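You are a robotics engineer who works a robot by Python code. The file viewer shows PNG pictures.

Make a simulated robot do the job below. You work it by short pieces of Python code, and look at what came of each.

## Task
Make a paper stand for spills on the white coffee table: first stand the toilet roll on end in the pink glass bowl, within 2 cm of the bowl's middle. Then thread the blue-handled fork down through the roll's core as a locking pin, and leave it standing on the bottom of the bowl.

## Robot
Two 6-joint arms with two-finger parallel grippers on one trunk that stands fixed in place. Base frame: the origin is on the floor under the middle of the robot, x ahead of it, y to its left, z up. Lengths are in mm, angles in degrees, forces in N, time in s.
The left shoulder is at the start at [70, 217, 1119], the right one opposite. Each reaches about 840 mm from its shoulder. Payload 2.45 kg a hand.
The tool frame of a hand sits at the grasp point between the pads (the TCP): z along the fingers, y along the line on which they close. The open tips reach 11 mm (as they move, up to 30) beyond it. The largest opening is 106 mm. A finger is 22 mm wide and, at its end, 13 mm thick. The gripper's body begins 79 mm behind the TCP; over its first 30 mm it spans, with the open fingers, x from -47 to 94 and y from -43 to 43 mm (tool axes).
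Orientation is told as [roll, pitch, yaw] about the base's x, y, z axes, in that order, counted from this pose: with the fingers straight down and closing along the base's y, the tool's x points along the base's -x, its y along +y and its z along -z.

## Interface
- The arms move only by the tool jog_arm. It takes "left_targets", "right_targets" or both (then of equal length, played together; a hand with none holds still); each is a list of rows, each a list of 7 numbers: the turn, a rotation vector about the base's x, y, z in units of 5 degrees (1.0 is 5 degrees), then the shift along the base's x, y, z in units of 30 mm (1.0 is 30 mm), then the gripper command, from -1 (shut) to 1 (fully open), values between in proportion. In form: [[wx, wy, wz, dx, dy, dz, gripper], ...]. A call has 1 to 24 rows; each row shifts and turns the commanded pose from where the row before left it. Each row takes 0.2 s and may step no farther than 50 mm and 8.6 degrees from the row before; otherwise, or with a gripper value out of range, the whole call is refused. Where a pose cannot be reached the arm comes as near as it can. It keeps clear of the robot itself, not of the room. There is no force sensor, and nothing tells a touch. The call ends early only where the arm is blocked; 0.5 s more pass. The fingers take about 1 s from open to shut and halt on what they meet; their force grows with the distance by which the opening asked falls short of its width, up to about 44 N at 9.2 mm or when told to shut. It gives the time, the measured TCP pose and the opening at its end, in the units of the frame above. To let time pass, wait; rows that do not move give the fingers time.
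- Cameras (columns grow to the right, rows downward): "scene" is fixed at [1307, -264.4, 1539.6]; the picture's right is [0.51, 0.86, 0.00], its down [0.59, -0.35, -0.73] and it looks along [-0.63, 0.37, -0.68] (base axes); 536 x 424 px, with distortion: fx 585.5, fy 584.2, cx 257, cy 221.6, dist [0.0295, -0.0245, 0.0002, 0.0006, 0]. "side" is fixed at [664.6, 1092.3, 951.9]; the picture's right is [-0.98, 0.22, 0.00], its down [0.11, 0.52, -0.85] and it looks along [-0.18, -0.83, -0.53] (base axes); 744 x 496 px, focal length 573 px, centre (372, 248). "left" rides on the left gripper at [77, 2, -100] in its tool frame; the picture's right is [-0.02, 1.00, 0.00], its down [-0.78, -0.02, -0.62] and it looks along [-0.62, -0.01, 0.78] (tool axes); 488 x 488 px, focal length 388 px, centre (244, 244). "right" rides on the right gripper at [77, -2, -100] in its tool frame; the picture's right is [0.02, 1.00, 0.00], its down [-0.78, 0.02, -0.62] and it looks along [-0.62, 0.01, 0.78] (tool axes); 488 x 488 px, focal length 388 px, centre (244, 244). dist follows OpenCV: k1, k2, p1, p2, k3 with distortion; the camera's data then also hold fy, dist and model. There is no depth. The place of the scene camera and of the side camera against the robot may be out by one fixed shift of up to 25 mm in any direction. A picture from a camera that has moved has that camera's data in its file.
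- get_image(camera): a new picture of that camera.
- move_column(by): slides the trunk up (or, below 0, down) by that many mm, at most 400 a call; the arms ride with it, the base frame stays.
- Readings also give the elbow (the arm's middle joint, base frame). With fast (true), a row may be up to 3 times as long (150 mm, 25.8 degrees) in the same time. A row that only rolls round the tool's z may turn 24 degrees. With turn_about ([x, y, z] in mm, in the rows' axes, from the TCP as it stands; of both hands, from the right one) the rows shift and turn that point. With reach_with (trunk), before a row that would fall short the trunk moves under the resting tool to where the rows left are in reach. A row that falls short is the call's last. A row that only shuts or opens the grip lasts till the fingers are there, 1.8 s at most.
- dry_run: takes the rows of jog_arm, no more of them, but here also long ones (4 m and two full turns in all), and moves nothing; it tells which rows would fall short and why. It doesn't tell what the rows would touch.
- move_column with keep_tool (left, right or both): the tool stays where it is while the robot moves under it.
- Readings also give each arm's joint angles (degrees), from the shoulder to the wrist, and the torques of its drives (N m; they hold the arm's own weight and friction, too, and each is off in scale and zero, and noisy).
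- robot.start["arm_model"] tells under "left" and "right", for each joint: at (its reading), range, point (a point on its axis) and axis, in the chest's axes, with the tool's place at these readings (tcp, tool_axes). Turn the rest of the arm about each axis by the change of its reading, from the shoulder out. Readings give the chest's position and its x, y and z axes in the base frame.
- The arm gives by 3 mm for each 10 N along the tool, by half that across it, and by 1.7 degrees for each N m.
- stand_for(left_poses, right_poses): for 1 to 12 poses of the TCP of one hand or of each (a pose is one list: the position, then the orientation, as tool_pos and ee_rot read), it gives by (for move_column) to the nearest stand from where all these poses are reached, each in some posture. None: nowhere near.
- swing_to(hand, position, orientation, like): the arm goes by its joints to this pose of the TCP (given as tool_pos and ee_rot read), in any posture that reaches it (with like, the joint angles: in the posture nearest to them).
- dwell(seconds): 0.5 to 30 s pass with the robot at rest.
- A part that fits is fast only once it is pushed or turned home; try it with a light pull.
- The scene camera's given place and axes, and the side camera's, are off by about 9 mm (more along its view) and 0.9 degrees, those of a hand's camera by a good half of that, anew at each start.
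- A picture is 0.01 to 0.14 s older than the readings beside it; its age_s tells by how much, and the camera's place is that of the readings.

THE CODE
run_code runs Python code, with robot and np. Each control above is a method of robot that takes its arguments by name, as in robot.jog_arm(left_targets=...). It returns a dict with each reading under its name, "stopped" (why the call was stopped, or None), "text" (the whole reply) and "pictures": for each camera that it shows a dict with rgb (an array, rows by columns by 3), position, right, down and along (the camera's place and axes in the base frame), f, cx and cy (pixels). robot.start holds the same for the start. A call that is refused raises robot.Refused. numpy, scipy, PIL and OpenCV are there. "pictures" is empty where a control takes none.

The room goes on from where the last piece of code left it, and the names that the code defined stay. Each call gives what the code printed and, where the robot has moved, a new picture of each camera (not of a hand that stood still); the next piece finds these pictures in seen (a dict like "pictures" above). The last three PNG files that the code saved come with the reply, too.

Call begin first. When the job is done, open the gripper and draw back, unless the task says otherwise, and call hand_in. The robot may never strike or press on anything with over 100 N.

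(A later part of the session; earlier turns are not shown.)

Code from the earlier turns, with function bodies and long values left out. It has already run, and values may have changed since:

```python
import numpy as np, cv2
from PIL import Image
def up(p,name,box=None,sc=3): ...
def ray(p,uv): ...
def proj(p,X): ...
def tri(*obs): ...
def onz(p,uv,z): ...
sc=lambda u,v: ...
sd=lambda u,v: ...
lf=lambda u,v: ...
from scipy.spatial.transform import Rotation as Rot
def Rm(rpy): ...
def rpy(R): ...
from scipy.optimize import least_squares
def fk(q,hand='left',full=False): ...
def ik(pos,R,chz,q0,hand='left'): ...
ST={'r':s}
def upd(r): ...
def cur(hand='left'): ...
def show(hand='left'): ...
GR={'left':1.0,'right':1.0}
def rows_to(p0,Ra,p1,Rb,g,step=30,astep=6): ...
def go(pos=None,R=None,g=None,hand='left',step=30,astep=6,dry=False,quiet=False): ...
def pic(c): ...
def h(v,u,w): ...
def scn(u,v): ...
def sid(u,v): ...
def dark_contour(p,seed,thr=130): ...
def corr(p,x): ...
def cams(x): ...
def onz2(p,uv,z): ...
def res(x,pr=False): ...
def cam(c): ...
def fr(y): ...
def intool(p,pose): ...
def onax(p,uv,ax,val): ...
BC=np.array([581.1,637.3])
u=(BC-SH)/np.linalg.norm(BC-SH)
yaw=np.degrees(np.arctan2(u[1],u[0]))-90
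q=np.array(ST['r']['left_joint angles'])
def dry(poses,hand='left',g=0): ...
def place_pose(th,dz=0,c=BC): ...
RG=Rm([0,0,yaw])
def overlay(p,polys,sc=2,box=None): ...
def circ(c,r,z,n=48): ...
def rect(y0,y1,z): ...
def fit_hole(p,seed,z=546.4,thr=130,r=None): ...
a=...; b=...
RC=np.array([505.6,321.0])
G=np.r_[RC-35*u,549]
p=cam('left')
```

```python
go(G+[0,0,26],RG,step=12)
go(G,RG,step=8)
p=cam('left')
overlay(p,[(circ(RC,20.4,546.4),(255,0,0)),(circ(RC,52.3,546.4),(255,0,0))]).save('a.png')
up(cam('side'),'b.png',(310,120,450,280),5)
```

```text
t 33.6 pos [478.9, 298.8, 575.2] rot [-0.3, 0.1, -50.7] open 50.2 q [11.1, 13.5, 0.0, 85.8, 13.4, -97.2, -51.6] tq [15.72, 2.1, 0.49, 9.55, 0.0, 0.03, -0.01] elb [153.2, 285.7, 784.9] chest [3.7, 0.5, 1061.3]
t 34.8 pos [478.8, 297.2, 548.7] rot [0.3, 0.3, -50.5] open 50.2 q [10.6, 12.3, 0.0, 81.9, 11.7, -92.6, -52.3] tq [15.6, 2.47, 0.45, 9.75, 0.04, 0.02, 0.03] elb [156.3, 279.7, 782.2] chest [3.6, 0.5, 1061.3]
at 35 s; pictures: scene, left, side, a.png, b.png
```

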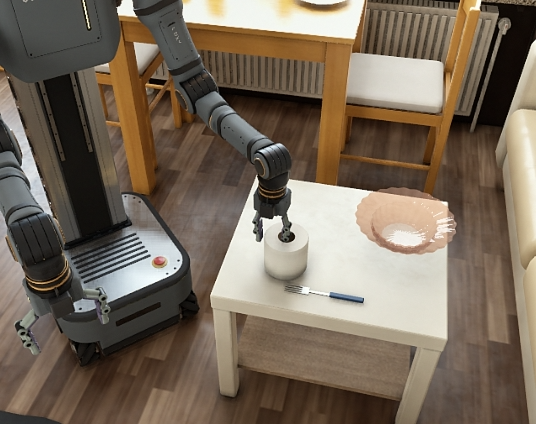

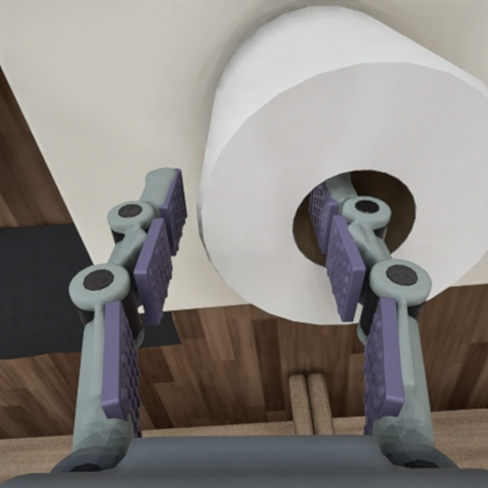

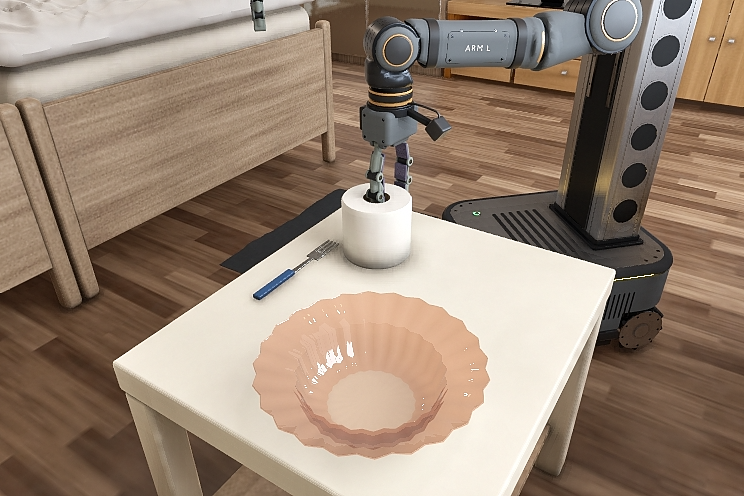

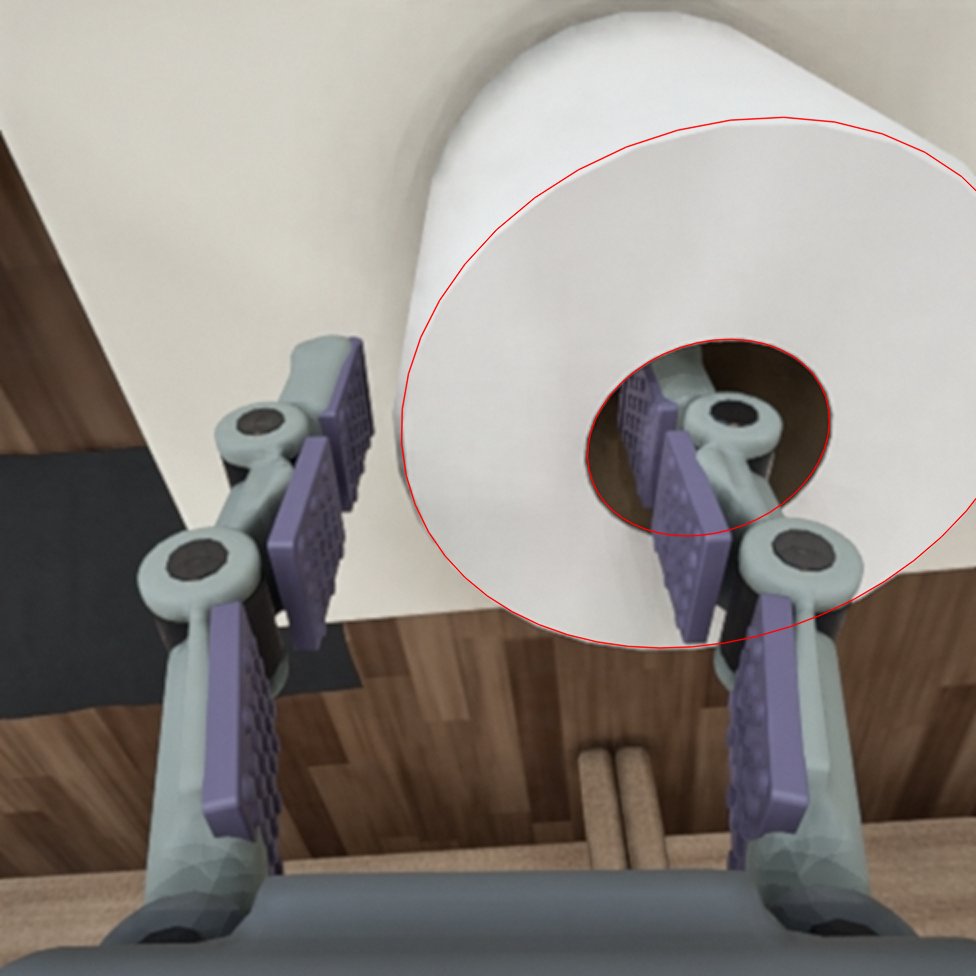

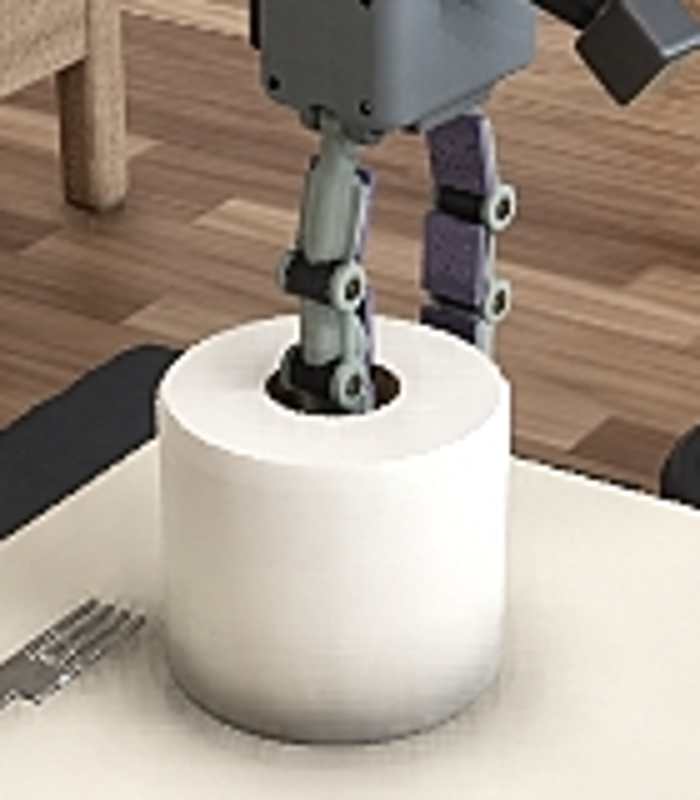

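```python
def grip(op,n=3,hand='left'):
    g=float(np.clip(op/53-1,-1,1)); GR[hand]=g
    upd(robot.jog_arm(**{hand+'_targets':[[0,0,0,0,0,0,g]]*n})); show(hand)
grip(39,2); grip(27,3)
pg=cam('left'); Tg=cur()
upd(robot.jog_arm(left_targets=[[0,0,0,0,0,5/30,GR['left']]]*4)); show()
p=cam('left')
overlay(pg,[(circ(RC,20.4,546.4),(255,0,0)),(circ(RC,52.3,546.4),(255,0,0))]).save('a.png')
dz=cur()[0][2]-Tg[0][2]
overlay(p,[(circ(RC,20.4,546.4+dz),(255,0,0)),(circ(RC,52.3,546.4+dz),(255,0,0)),(circ(RC,52.3,446.4+dz),(255,0,0))]).save('b.png')
overlay(cam('side'),[(circ(RC,52.3,546.4+dz),(255,0,0)),(circ(RC,52.3,446.4+dz),(255,0,0))],5,(310,120,450,280)).save('c.png')
```

```text
t 36.2 pos [478.9, 299.0, 547.3] rot [0.2, 0.3, -50.5] open 39.3 q [10.8, 12.3, 0.0, 81.7, 11.7, -92.5, -52.4] tq [16.36, 2.57, 0.51, 9.51, 0.02, 0.03, 0.02] elb [154.5, 280.8, 780.9] chest [3.6, 0.5, 1061.3]
t 37.6 pos [480.1, 297.5, 548.9] rot [0.0, 0.0, -50.6] open 31.2 q [10.9, 12.6, 0.0, 81.5, 12.4, -92.4, -52.4] tq [14.62, 2.89, 0.43, 8.62, -0.16, 0.06, 0.01] elb [150.7, 280.8, 783.5] chest [3.4, 0.1, 1061.3]
t 39.1 pos [479.2, 298.5, 567.5] rot [0.2, 0.0, -50.6] open 31.2 q [10.6, 13.3, 0.0, 85.3, 12.9, -95.6, -51.7] tq [16.35, 2.67, 0.32, 9.84, 0.05, -0.04, 0.05] elb [150.5, 286.4, 777.6] chest [3.8, 0.7, 1061.3]
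at 39 s; pictures: scene, left, side, a.png, b.png, c.png
```

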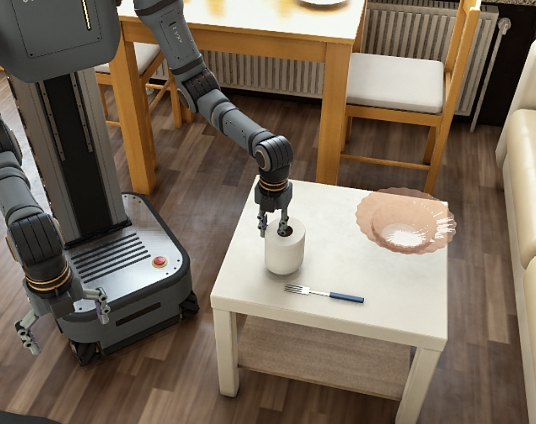

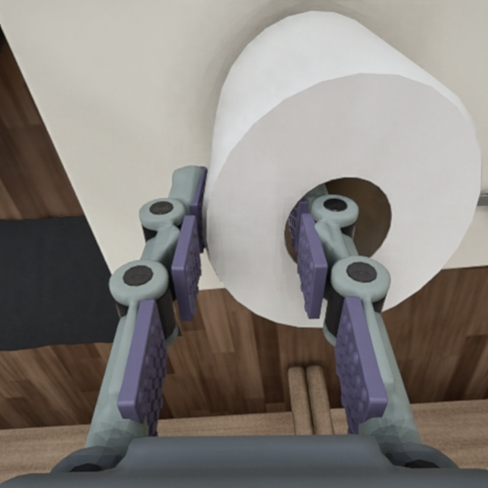

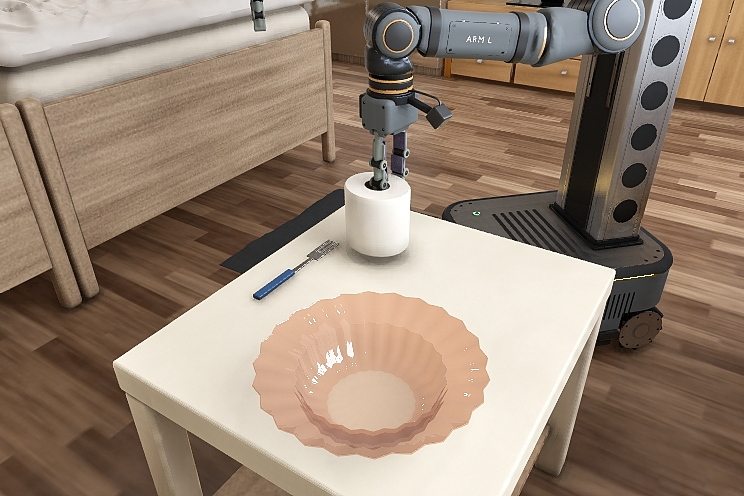

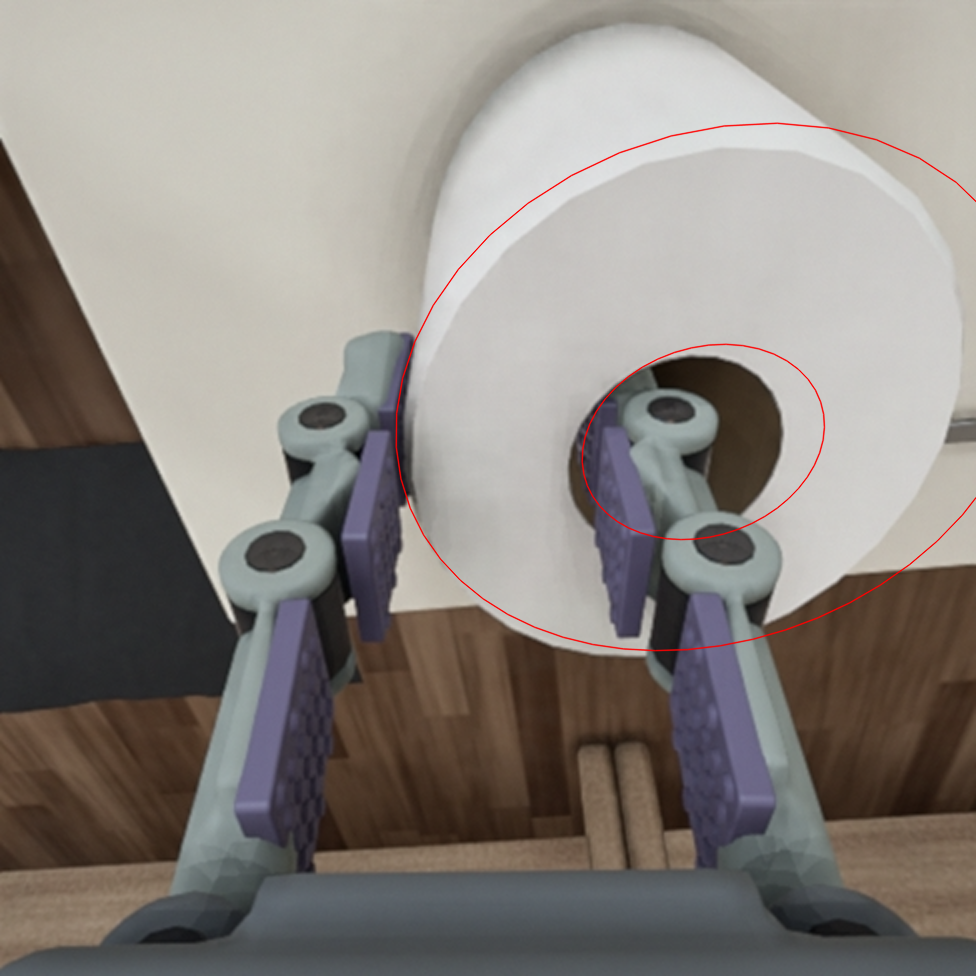

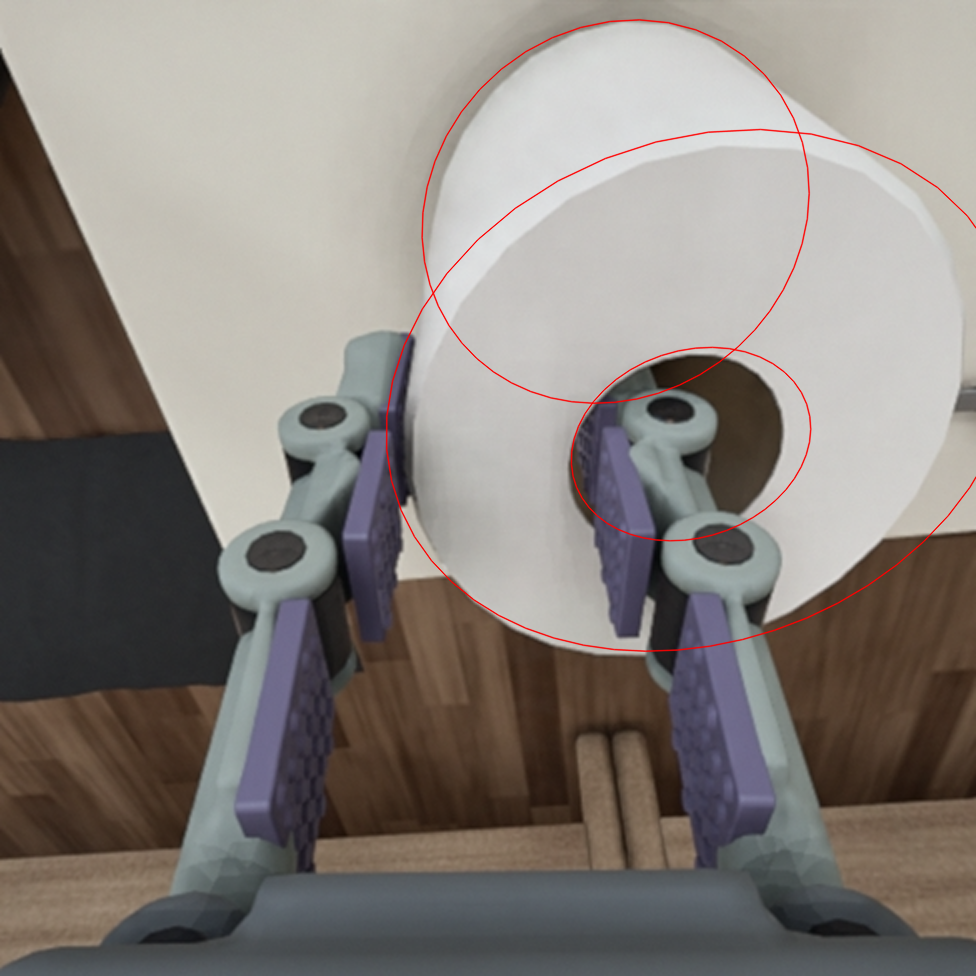

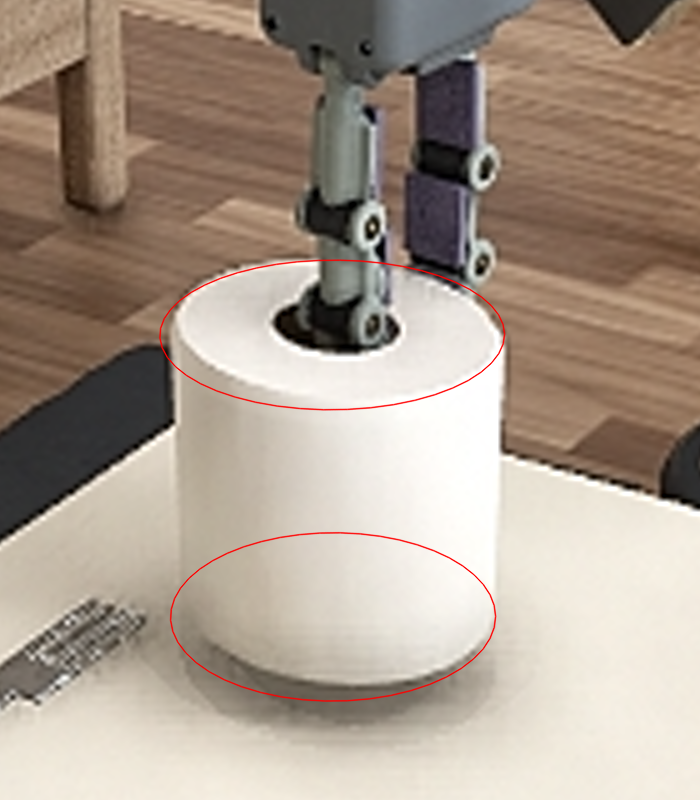

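```python
REL=np.r_[-u*33.5,548.5-446.5]
def place_pose(th,zb,c=BC):
    Rl=Rot.from_rotvec(np.array([u[1],-u[0],0])*np.radians(th)).as_matrix()
    return np.r_[c,zb]+Rl@REL,Rl@Rm([0,0,yaw])
pp,Rp=place_pose(2.5,560)
q=np.array(ST['r']['left_joint angles'])
print(pp,[ik(np.array([535,490,655]),Rp,cz,q) for cz in (1061,1000,930)],ik(pp,Rp,930,q),ik(pp,Rp,900,q))
go(cur()[0]*[1,1,0]+[0,0,650],RG,step=15)
go([535,490,655],Rp,step=18)
r=upd(robot.move_column(by=-140,keep_tool='left')); show(); show('right')
```

```text
[551.81346574 613.21639532 660.44166912] [(array([ 29.9,  34.2,   0. ,  61.9,  28.3, -93.7, -66.1]), 0.0), (array([  31.6,   37.3,    0. ,   68.9,   31.1, -102.2,  -63.8]), 0.0), (array([  36.6,   39.8,    0. ,   73.4,   32.8, -111.3,  -62.5]), 0.0)] (array([ 64.7,  40.9,   0. ,  27.5,  16.2, -95.2, -86.4]), 0.0) (array([ 66.7,  41.3,   0. ,  29.8,  15.3, -99.1, -86.3]), 0.0)
t 40.8 pos [479.3, 295.8, 651.8] rot [0.5, 0.1, -50.4] open 31.2 q [12.8, 16.0, 0.0, 97.3, 16.2, -109.3, -48.5] tq [16.84, 2.3, 0.45, 9.6, 0.0, -0.03, 0.01] elb [161.1, 298.4, 787.1] chest [3.8, 0.6, 1061.3]
t 43.7 pos [534.1, 493.5, 653.0] rot [1.9, -0.2, -50.8] open 31.2 q [29.9, 34.8, 0.0, 62.0, 29.2, -94.1, -66.4] tq [20.47, 6.84, 0.5, 8.97, -0.02, 0.13, 0.06] elb [218.8, 389.7, 864.2] chest [3.0, 1.4, 1060.6]
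t 46.6 pos [533.7, 494.9, 654.5] rot [2.0, 0.0, -50.6] open 31.2 q [37.8, 40.6, 0.0, 73.7, 33.4, -112.8, -62.7] tq [21.13, 6.84, 0.48, 8.37, 0.04, 0.14, 0.05] elb [230.4, 409.5, 759.6] chest [4.2, 0.8, 920.1]
t 46.6 pos [639.3, -216.5, 577.2] rot [-0.1, 0.1, -0.1] open 105.8 q [50.1, 0.0, 0.0, 52.9, -0.1, -102.9, 0.0] tq [18.01, 2.15, -2.3, 7.13, -0.23, 0.14, 0.14] elb [316.2, -217.4, 754.5] chest [4.2, 0.8, 920.1]
at 47 s; pictures: scene, right, left, side
```

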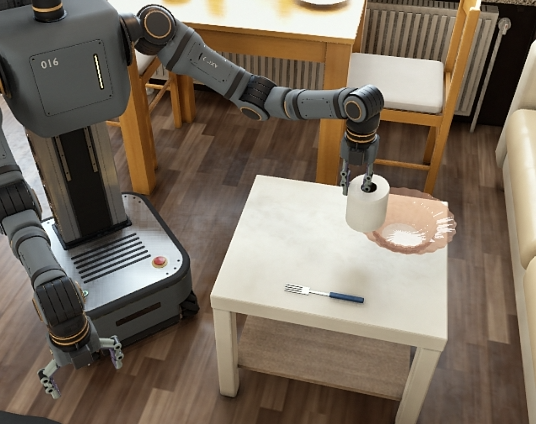

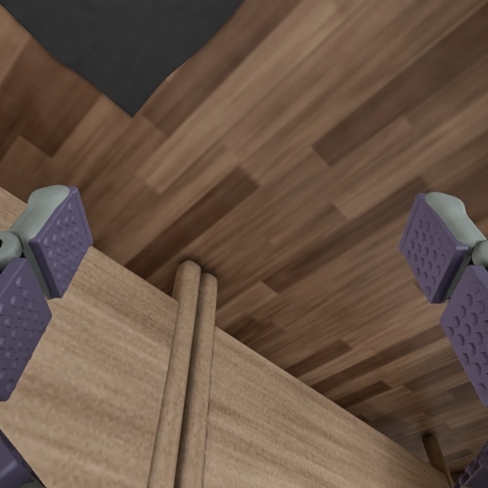

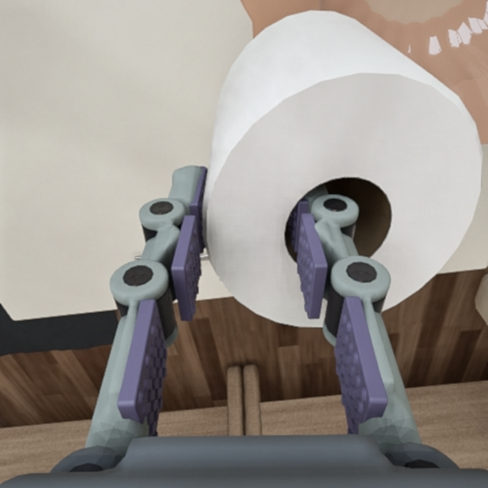

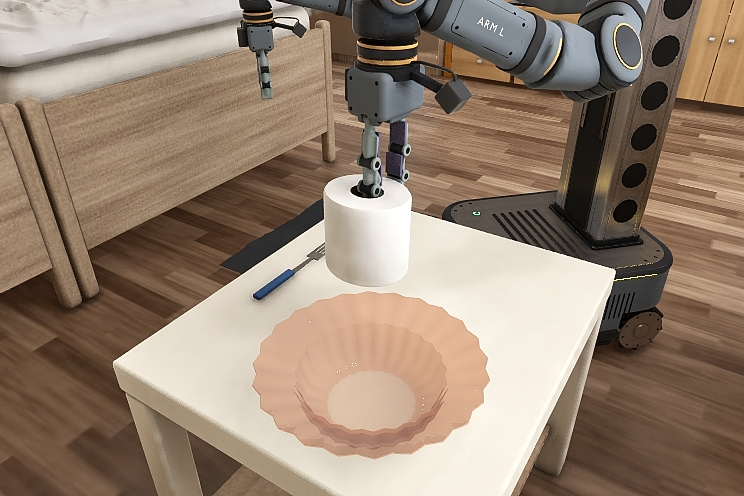

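```python
go(pp,Rp,step=12)
go(pp,Rp,step=12)
r=upd(robot.move_column(by=-75)); show()
def rollnow():
    t,R=cur(); Rl=R@Rm([0,0,yaw]).T; b=t-Rl@REL; return b,Rl
def rollpolys():
    b,Rl=rollnow(); return [((circ([0,0],52.3,z)@Rl.T)+b,(255,0,0)) for z in (0,100)]
print(rollnow()[0])
bowl=[(circ(BC,127.6,511.4),(0,0,255)),(circ(BC,50.6,448.5),(0,0,255))]
overlay(cam('side'),rollpolys()+bowl,3,(230,170,520,470)).save('a.png')
overlay(cam('scene'),rollpolys()+bowl,7,(340,150,470,270)).save('b.png')
overlay(cam('left'),rollpolys()+bowl,2).save('c.png')
```

```text
t 49.7 pos [549.2, 611.3, 661.7] rot [2.6, 0.2, -50.7] open 31.2 q [62.0, 41.7, 0.0, 34.0, 18.2, -99.0, -85.1] tq [23.77, 4.92, 0.53, 9.57, 0.09, 0.08, 0.04] elb [281.8, 415.0, 843.6] chest [4.3, 1.1, 920.1]
t 50.4 pos [554.0, 613.2, 659.4] rot [2.1, 0.0, -50.6] open 31.2 q [65.6, 40.9, 0.0, 28.5, 15.8, -96.8, -86.4] tq [24.37, 3.65, 0.66, 9.9, 0.0, 0.12, -0.01] elb [286.7, 412.7, 855.8] chest [4.4, 1.0, 920.1]
t 51.9 pos [554.3, 613.4, 584.2] rot [2.3, 0.0, -50.5] open 31.2 q [65.6, 41.0, 0.0, 28.5, 15.8, -96.8, -86.3] tq [25.28, 3.82, 0.21, 9.57, 0.01, 0.18, -0.02] elb [287.4, 414.5, 781.8] chest [2.7, 2.3, 846.9]
[583.28720025 637.29520389 483.62658675]
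at 52 s; pictures: scene, right, left, side, a.png, b.png, c.png
```

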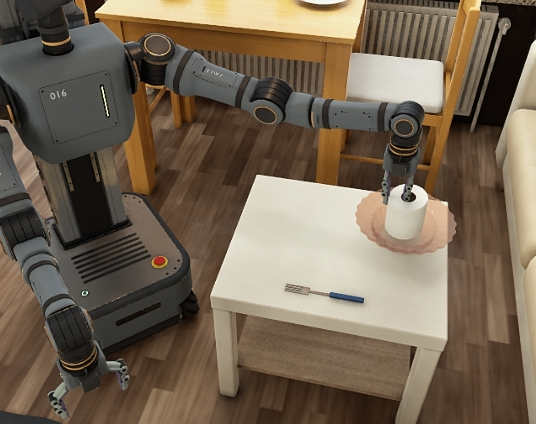

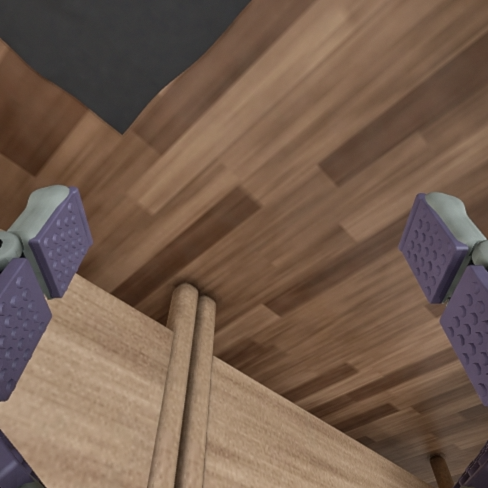

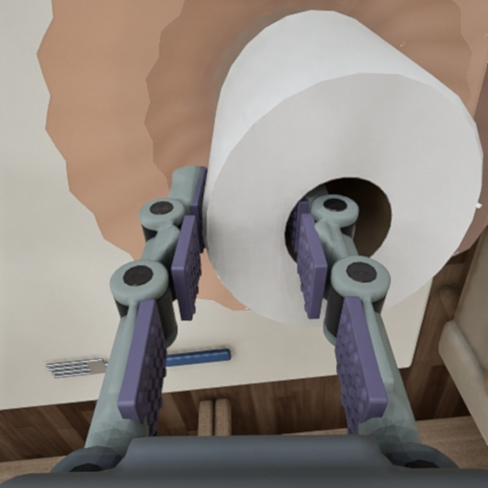

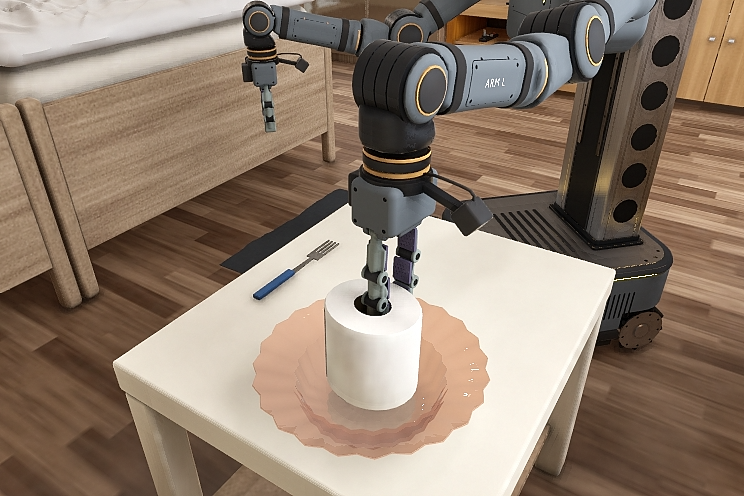

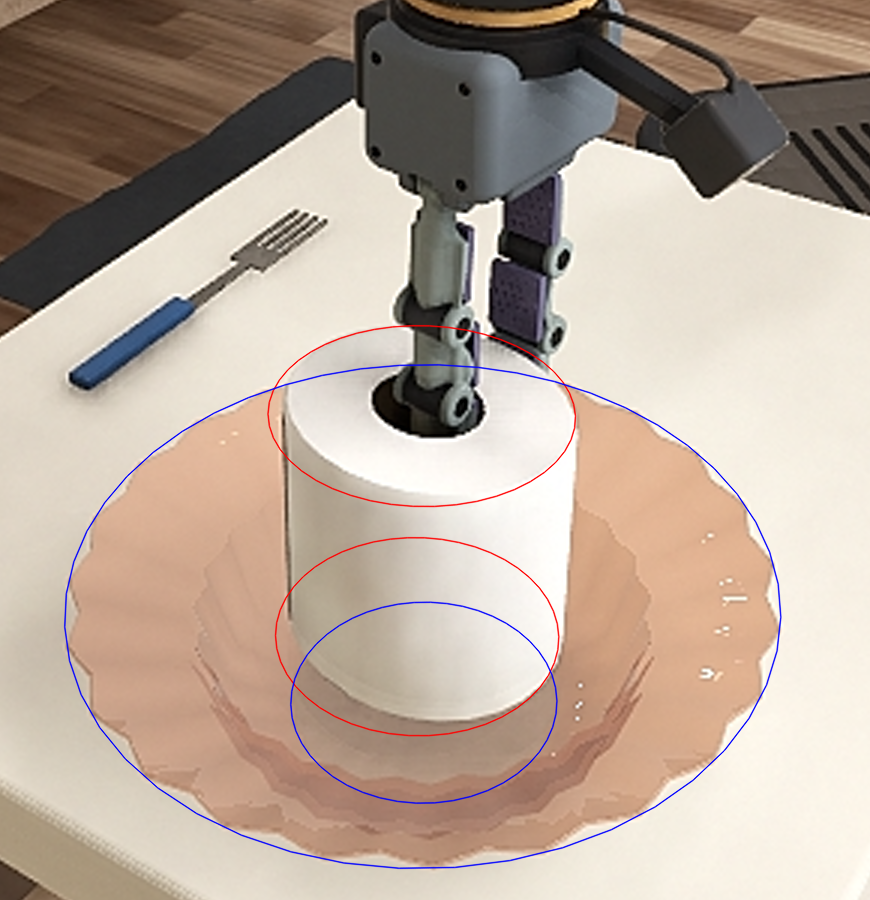

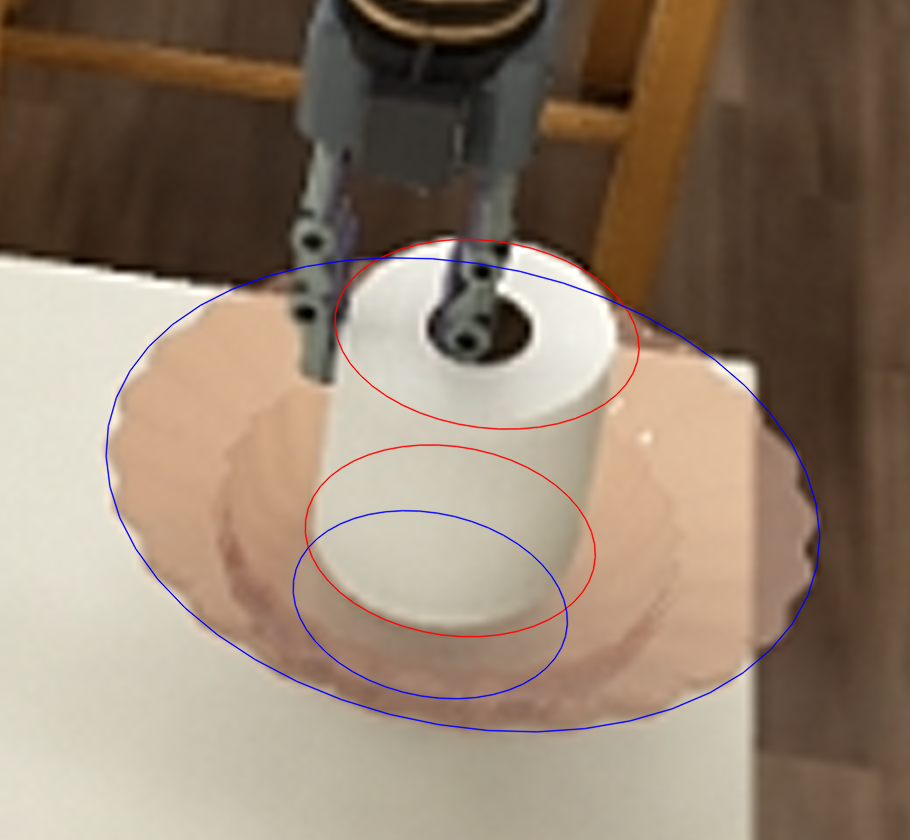

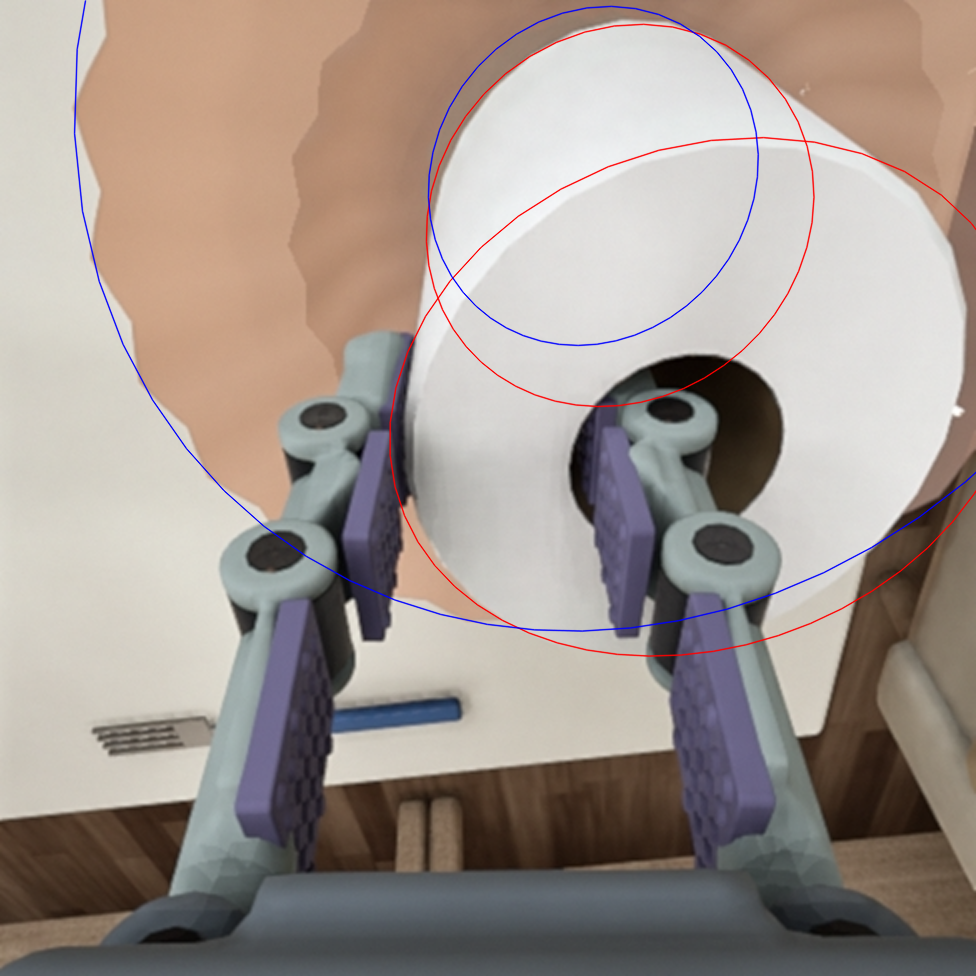

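```python
ref=cam('left')
def slip(p,ref=ref):
    a=cv2.cvtColor(ref['rgb'],cv2.COLOR_RGB2GRAY).astype(np.float32);b=cv2.cvtColor(p['rgb'],cv2.COLOR_RGB2GRAY).astype(np.float32)
    out=[]
    for im in (a,b):
        row=im[215,375:410]; col=im[165:190,350]
        def cross(v):
            t=(v.max()+v.min())/2; i=np.where((v[:-1]-t)*(v[1:]-t)<0)[0][0]; return i+(t-v[i])/(v[i+1]-v[i])
        out.append([cross(row),cross(col)])
    return (np.array(out[1])-out[0]).round(2)
for d in (-20,-4,-3):
    upd(robot.move_column(by=d)); show(); print('bottom',rollnow()[0].round(1),'slip',slip(cam('left')))
overlay(cam('side'),bowl,3,(230,170,520,470)).save('a.png')
```

```text
t 53.0 pos [554.2, 614.1, 564.5] rot [2.2, 0.1, -50.8] open 31.2 q [65.8, 40.9, 0.0, 28.0, 15.6, -96.5, -86.5] tq [24.46, 4.14, 0.47, 9.98, 0.11, 0.03, 0.03] elb [286.7, 409.9, 763.0] chest [3.8, 0.8, 828.0]
bottom [583.1 637.9 463.9] slip [-0.01 -0.03]
t 53.8 pos [553.1, 613.2, 560.7] rot [2.3, 0.0, -50.7] open 31.2 q [65.6, 41.0, 0.0, 28.6, 15.8, -96.8, -86.3] tq [23.77, 3.58, 0.45, 9.81, 0.14, 0.15, 0.05] elb [289.7, 412.0, 756.1] chest [2.8, 0.5, 822.5]
bottom [582.2 637.  460.1] slip [ 0.   -0.04]
t 54.6 pos [553.1, 613.7, 557.0] rot [2.2, 0.0, -50.7] open 31.2 q [65.5, 41.0, 0.0, 28.7, 15.9, -96.9, -86.3] tq [24.47, 4.57, 0.4, 9.74, 0.05, 0.12, -0.02] elb [284.7, 415.8, 752.8] chest [2.6, 1.4, 818.6]
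bottom [582.  637.4 456.4] slip [-0.01 -0.02]
at 55 s; pictures: scene, right, left, side, a.png
```

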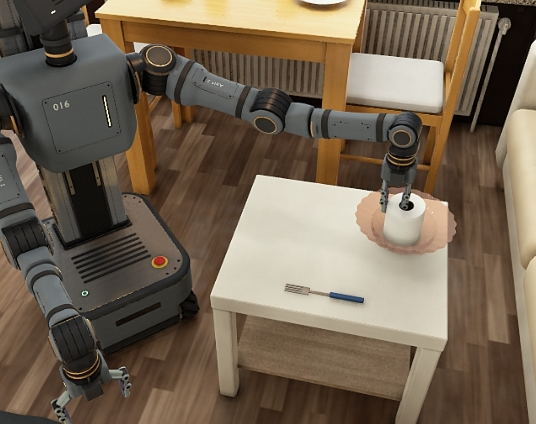

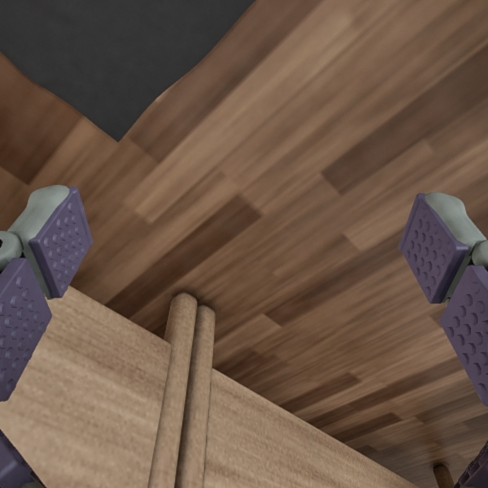

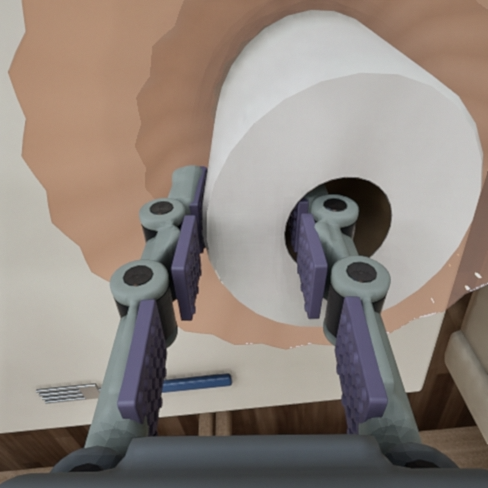

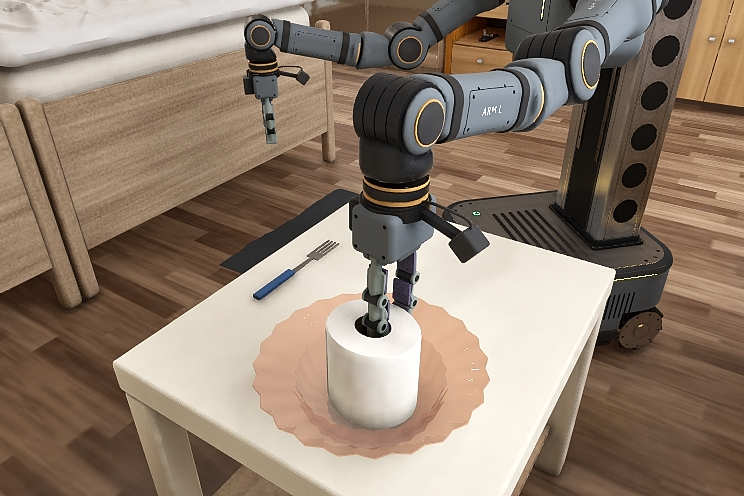

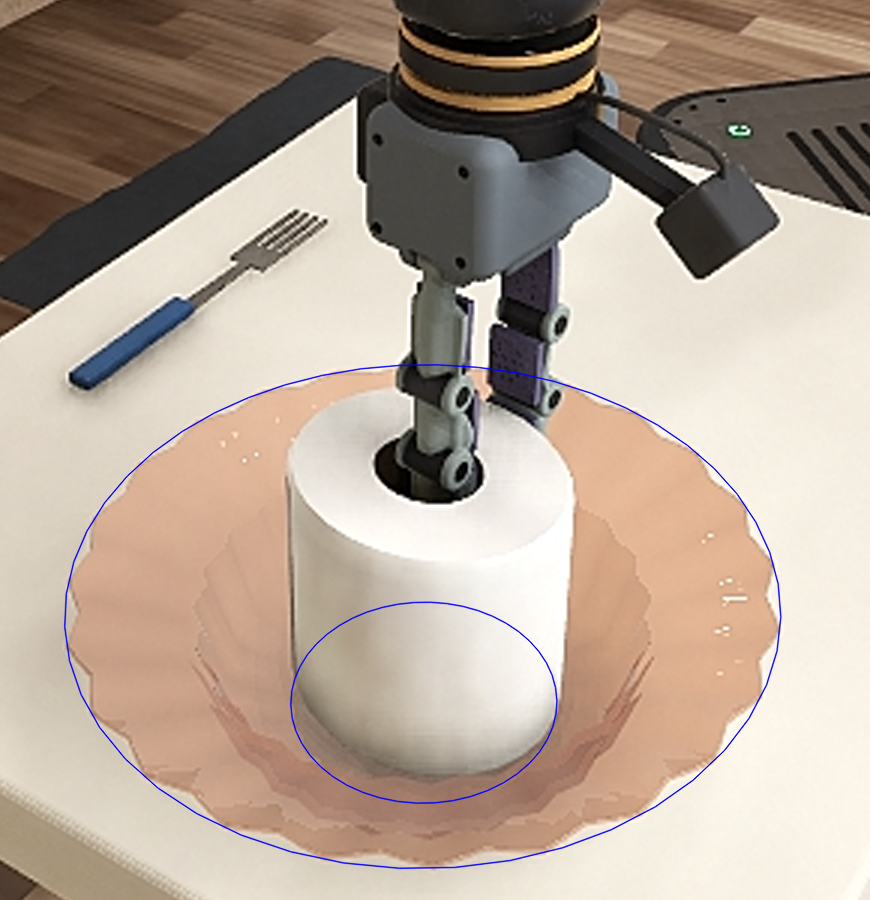

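```python
for d in (-2,-2,-2,-2):
    upd(robot.move_column(by=d)); show(); sl=slip(cam('left')); print('bottom',rollnow()[0].round(1),'slip',sl)
    if ST['r']['left_joint torques'][0]<22.6 or np.abs(sl).max()>0.25: break
overlay(cam('side'),bowl,3,(230,170,520,470)).save('a.png')
```

```text
t 55.3 pos [553.8, 613.5, 554.5] rot [2.2, 0.0, -50.7] open 31.2 q [65.4, 40.9, 0.0, 28.6, 15.9, -96.6, -86.3] tq [23.87, 3.73, 0.34, 9.84, 0.05, 0.11, 0.0] elb [287.9, 409.1, 752.6] chest [2.7, 1.4, 818.6]
bottom [582.7 637.2 453.9] slip [ 0.02 -0.06]
t 55.9 pos [553.6, 614.1, 553.0] rot [2.2, 0.0, -50.7] open 31.2 q [66.1, 40.9, 0.0, 27.9, 15.6, -96.6, -86.5] tq [24.31, 3.68, 0.2, 9.17, -0.03, 0.19, -0.02] elb [287.2, 412.0, 752.4] chest [3.0, 1.8, 815.0]
bottom [582.5 637.8 452.4] slip [ 0.09 -0.54]
at 56 s; pictures: scene, right, left, side, a.png
```

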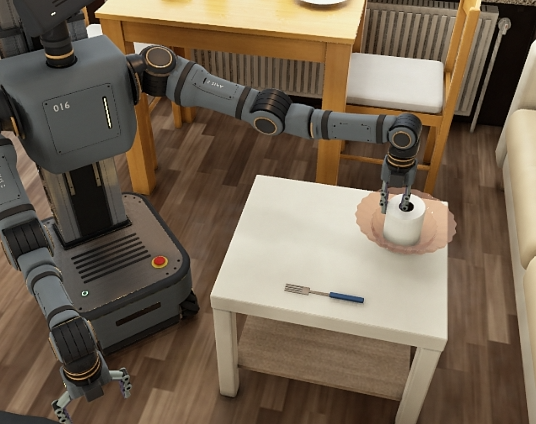

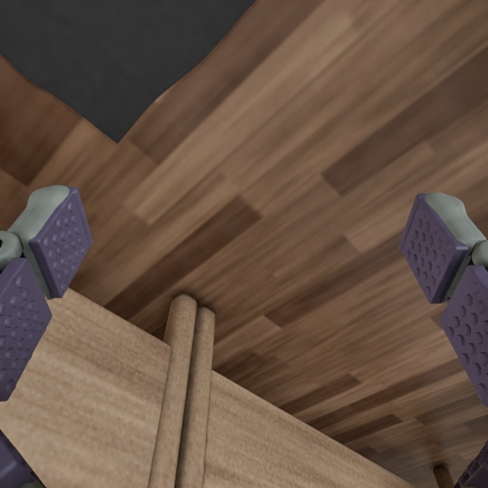

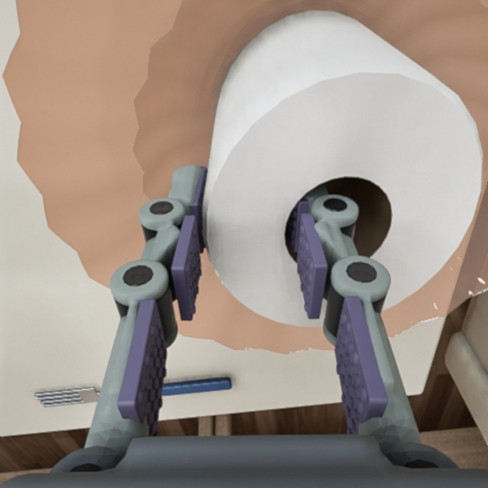

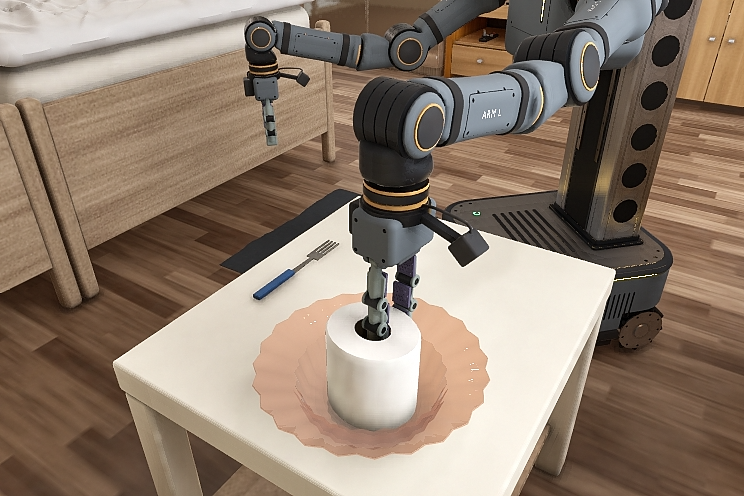

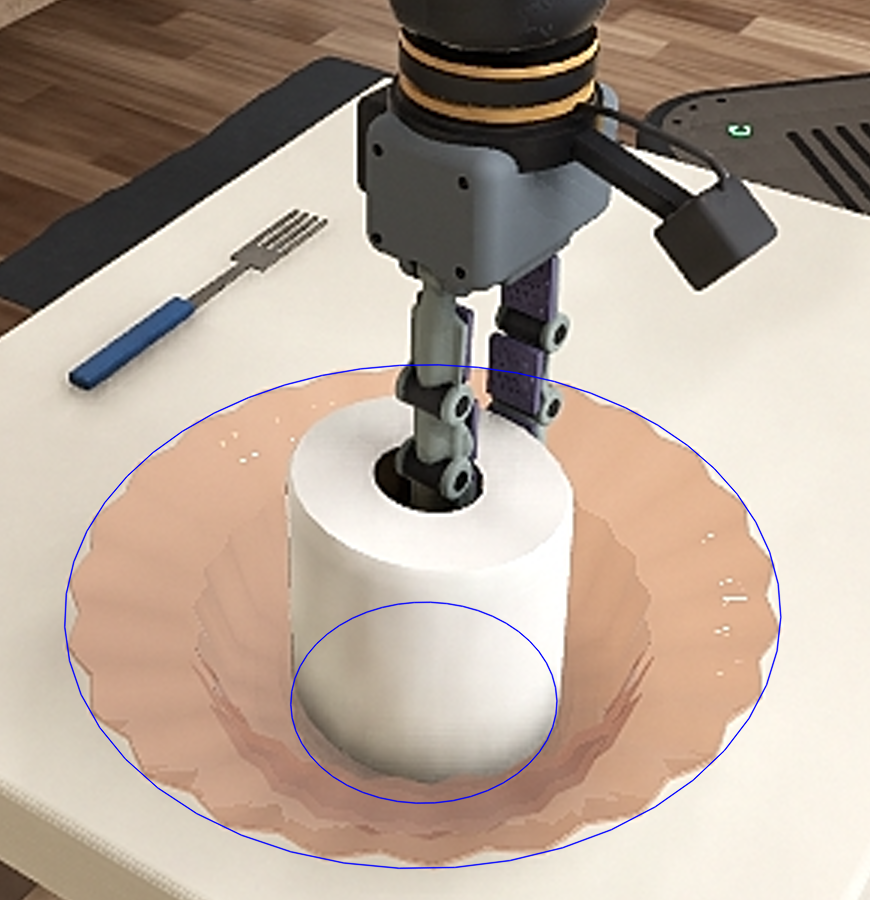

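```python
upd(robot.move_column(by=-1)); show(); print(slip(cam('left')))
grip(37,2); grip(48,2)
p=cam('left')
overlay(p,bowl+[(circ(BC,20.4,551),(255,0,0)),(circ(BC,52.3,551),(255,0,0))],2).save('a.png')
overlay(cam('side'),bowl+[(circ(BC,20.4,551),(255,0,0)),(circ(BC,52.3,551),(255,0,0))],3,(230,170,520,470)).save('b.png')
```

```text
t 56.5 pos [553.7, 613.7, 553.0] rot [2.3, 0.1, -50.7] open 31.2 q [65.9, 40.8, 0.0, 28.0, 15.5, -96.6, -86.4] tq [22.62, 3.16, 0.14, 9.85, 0.14, 0.09, 0.03] elb [287.3, 411.6, 753.2] chest [2.7, 1.7, 815.2]
[ 0.14 -0.53]
t 57.5 pos [554.3, 613.5, 552.1] rot [2.3, -0.3, -50.6] open 36.3 q [65.2, 41.1, 0.0, 28.8, 16.5, -96.7, -86.3] tq [23.43, 4.27, 0.23, 9.52, 0.06, 0.07, 0.0] elb [286.3, 413.4, 750.0] chest [2.8, 1.8, 815.2]
t 58.5 pos [554.4, 612.5, 552.0] rot [2.3, -0.3, -50.7] open 47.8 q [65.6, 41.0, 0.0, 28.2, 16.2, -96.5, -86.4] tq [23.41, 4.02, 0.33, 9.23, 0.05, 0.04, 0.01] elb [288.0, 409.8, 750.4] chest [2.8, 1.8, 815.2]
at 59 s; pictures: scene, left, side, a.png, b.png
```

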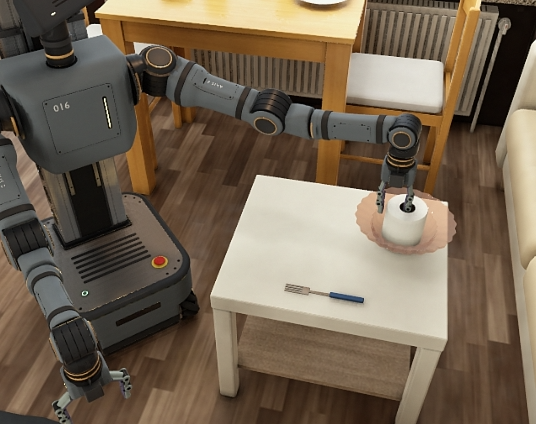

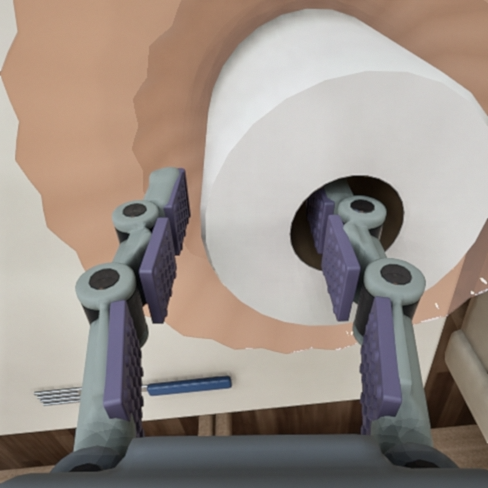

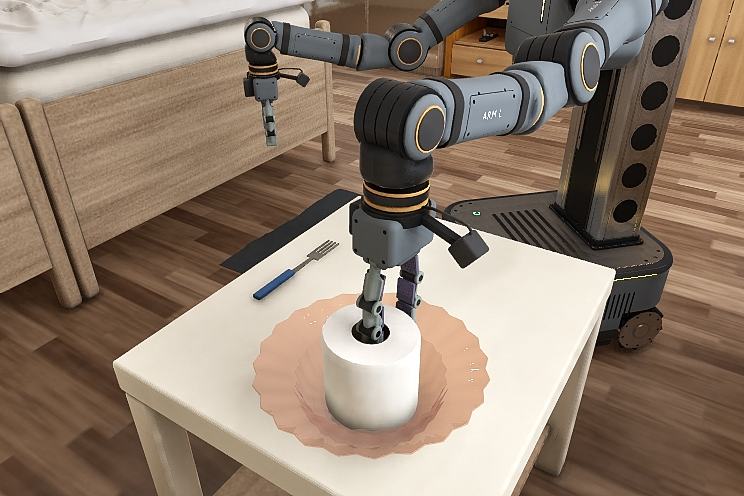

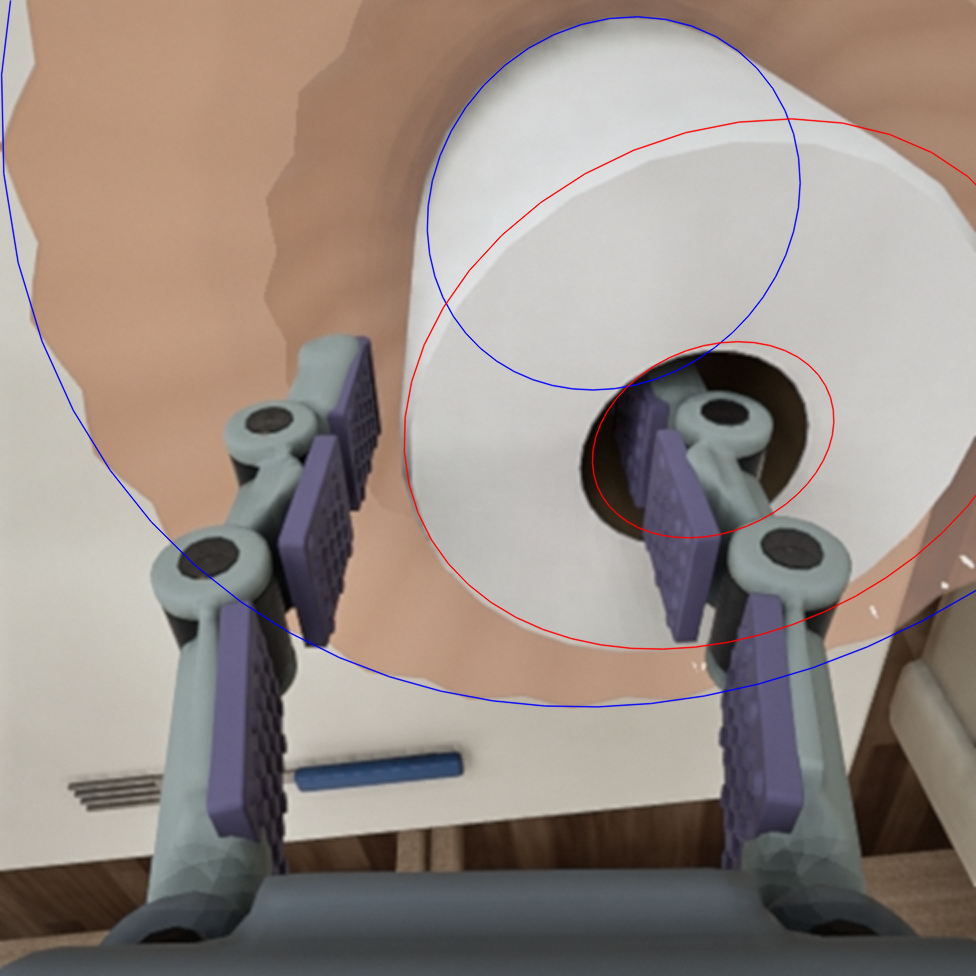

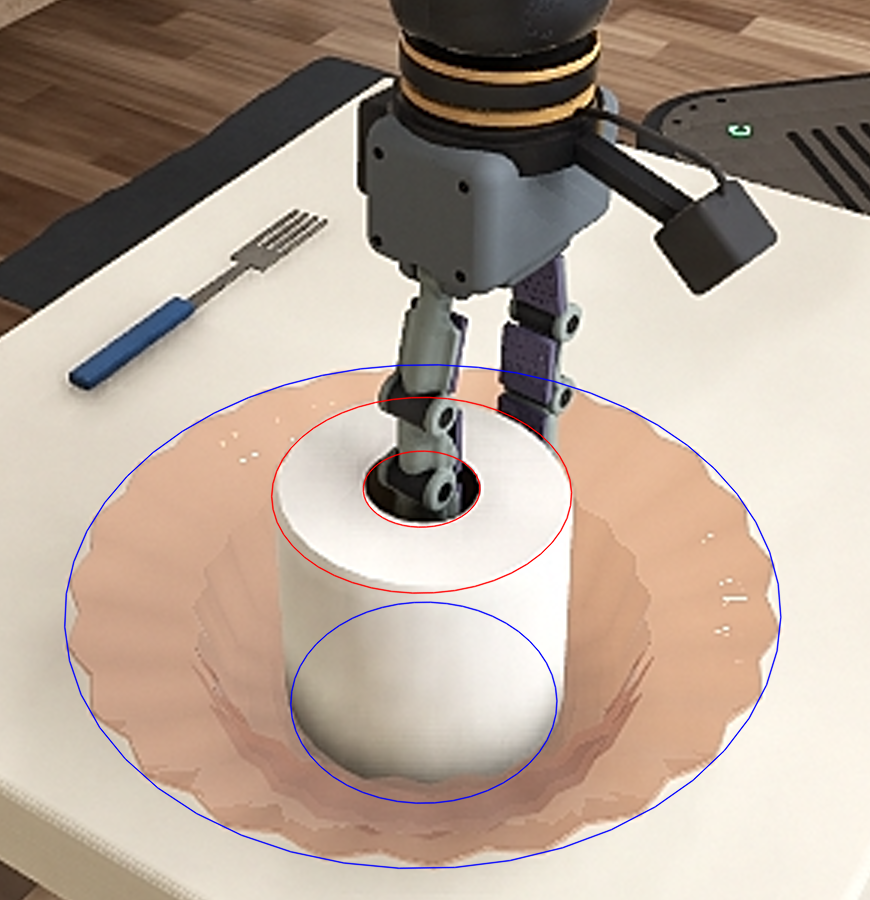

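```python
upd(robot.move_column(by=12)); upd(robot.move_column(by=30)); show()
upd(robot.move_column(by=70)); show()
p=cam('left');a=cam('side');b=cam('scene')
pol=bowl+[(circ(BC,20.4,550.5),(255,0,0)),(circ(BC,52.3,550.5),(255,0,0))]
overlay(p,pol,2).save('a.png'); overlay(a,pol,3,(230,170,520,470)).save('b.png')
for c in (p,a,b):
    try: print(fit_hole(c,proj(c,np.r_[BC,550.5]),550.5,140))
    except Exception as e: print(e)
```

```text
t 60.4 pos [554.0, 614.2, 593.9] rot [2.2, -0.3, -50.7] open 47.8 q [65.9, 41.1, 0.0, 28.4, 16.0, -96.9, -86.5] tq [23.49, 4.28, 0.24, 9.25, 0.12, 0.01, 0.02] elb [285.8, 414.0, 788.8] chest [3.7, 0.8, 852.6]
t 61.9 pos [554.4, 613.8, 663.0] rot [2.2, -0.3, -50.7] open 47.8 q [65.9, 41.1, 0.0, 28.2, 16.1, -96.8, -86.5] tq [24.45, 4.14, 0.37, 9.53, 0.05, -0.02, 0.02] elb [286.0, 412.4, 859.9] chest [3.4, 1.3, 924.8]
(array([580.7, 634.4,  19.9]), np.float64(0.39))
(array([580.5, 635.2,  19.7]), np.float64(0.4))
(array([580.8, 635.4,  19.6]), np.float64(0.41))
at 62 s; pictures: scene, right, left, side, a.png, b.png
```

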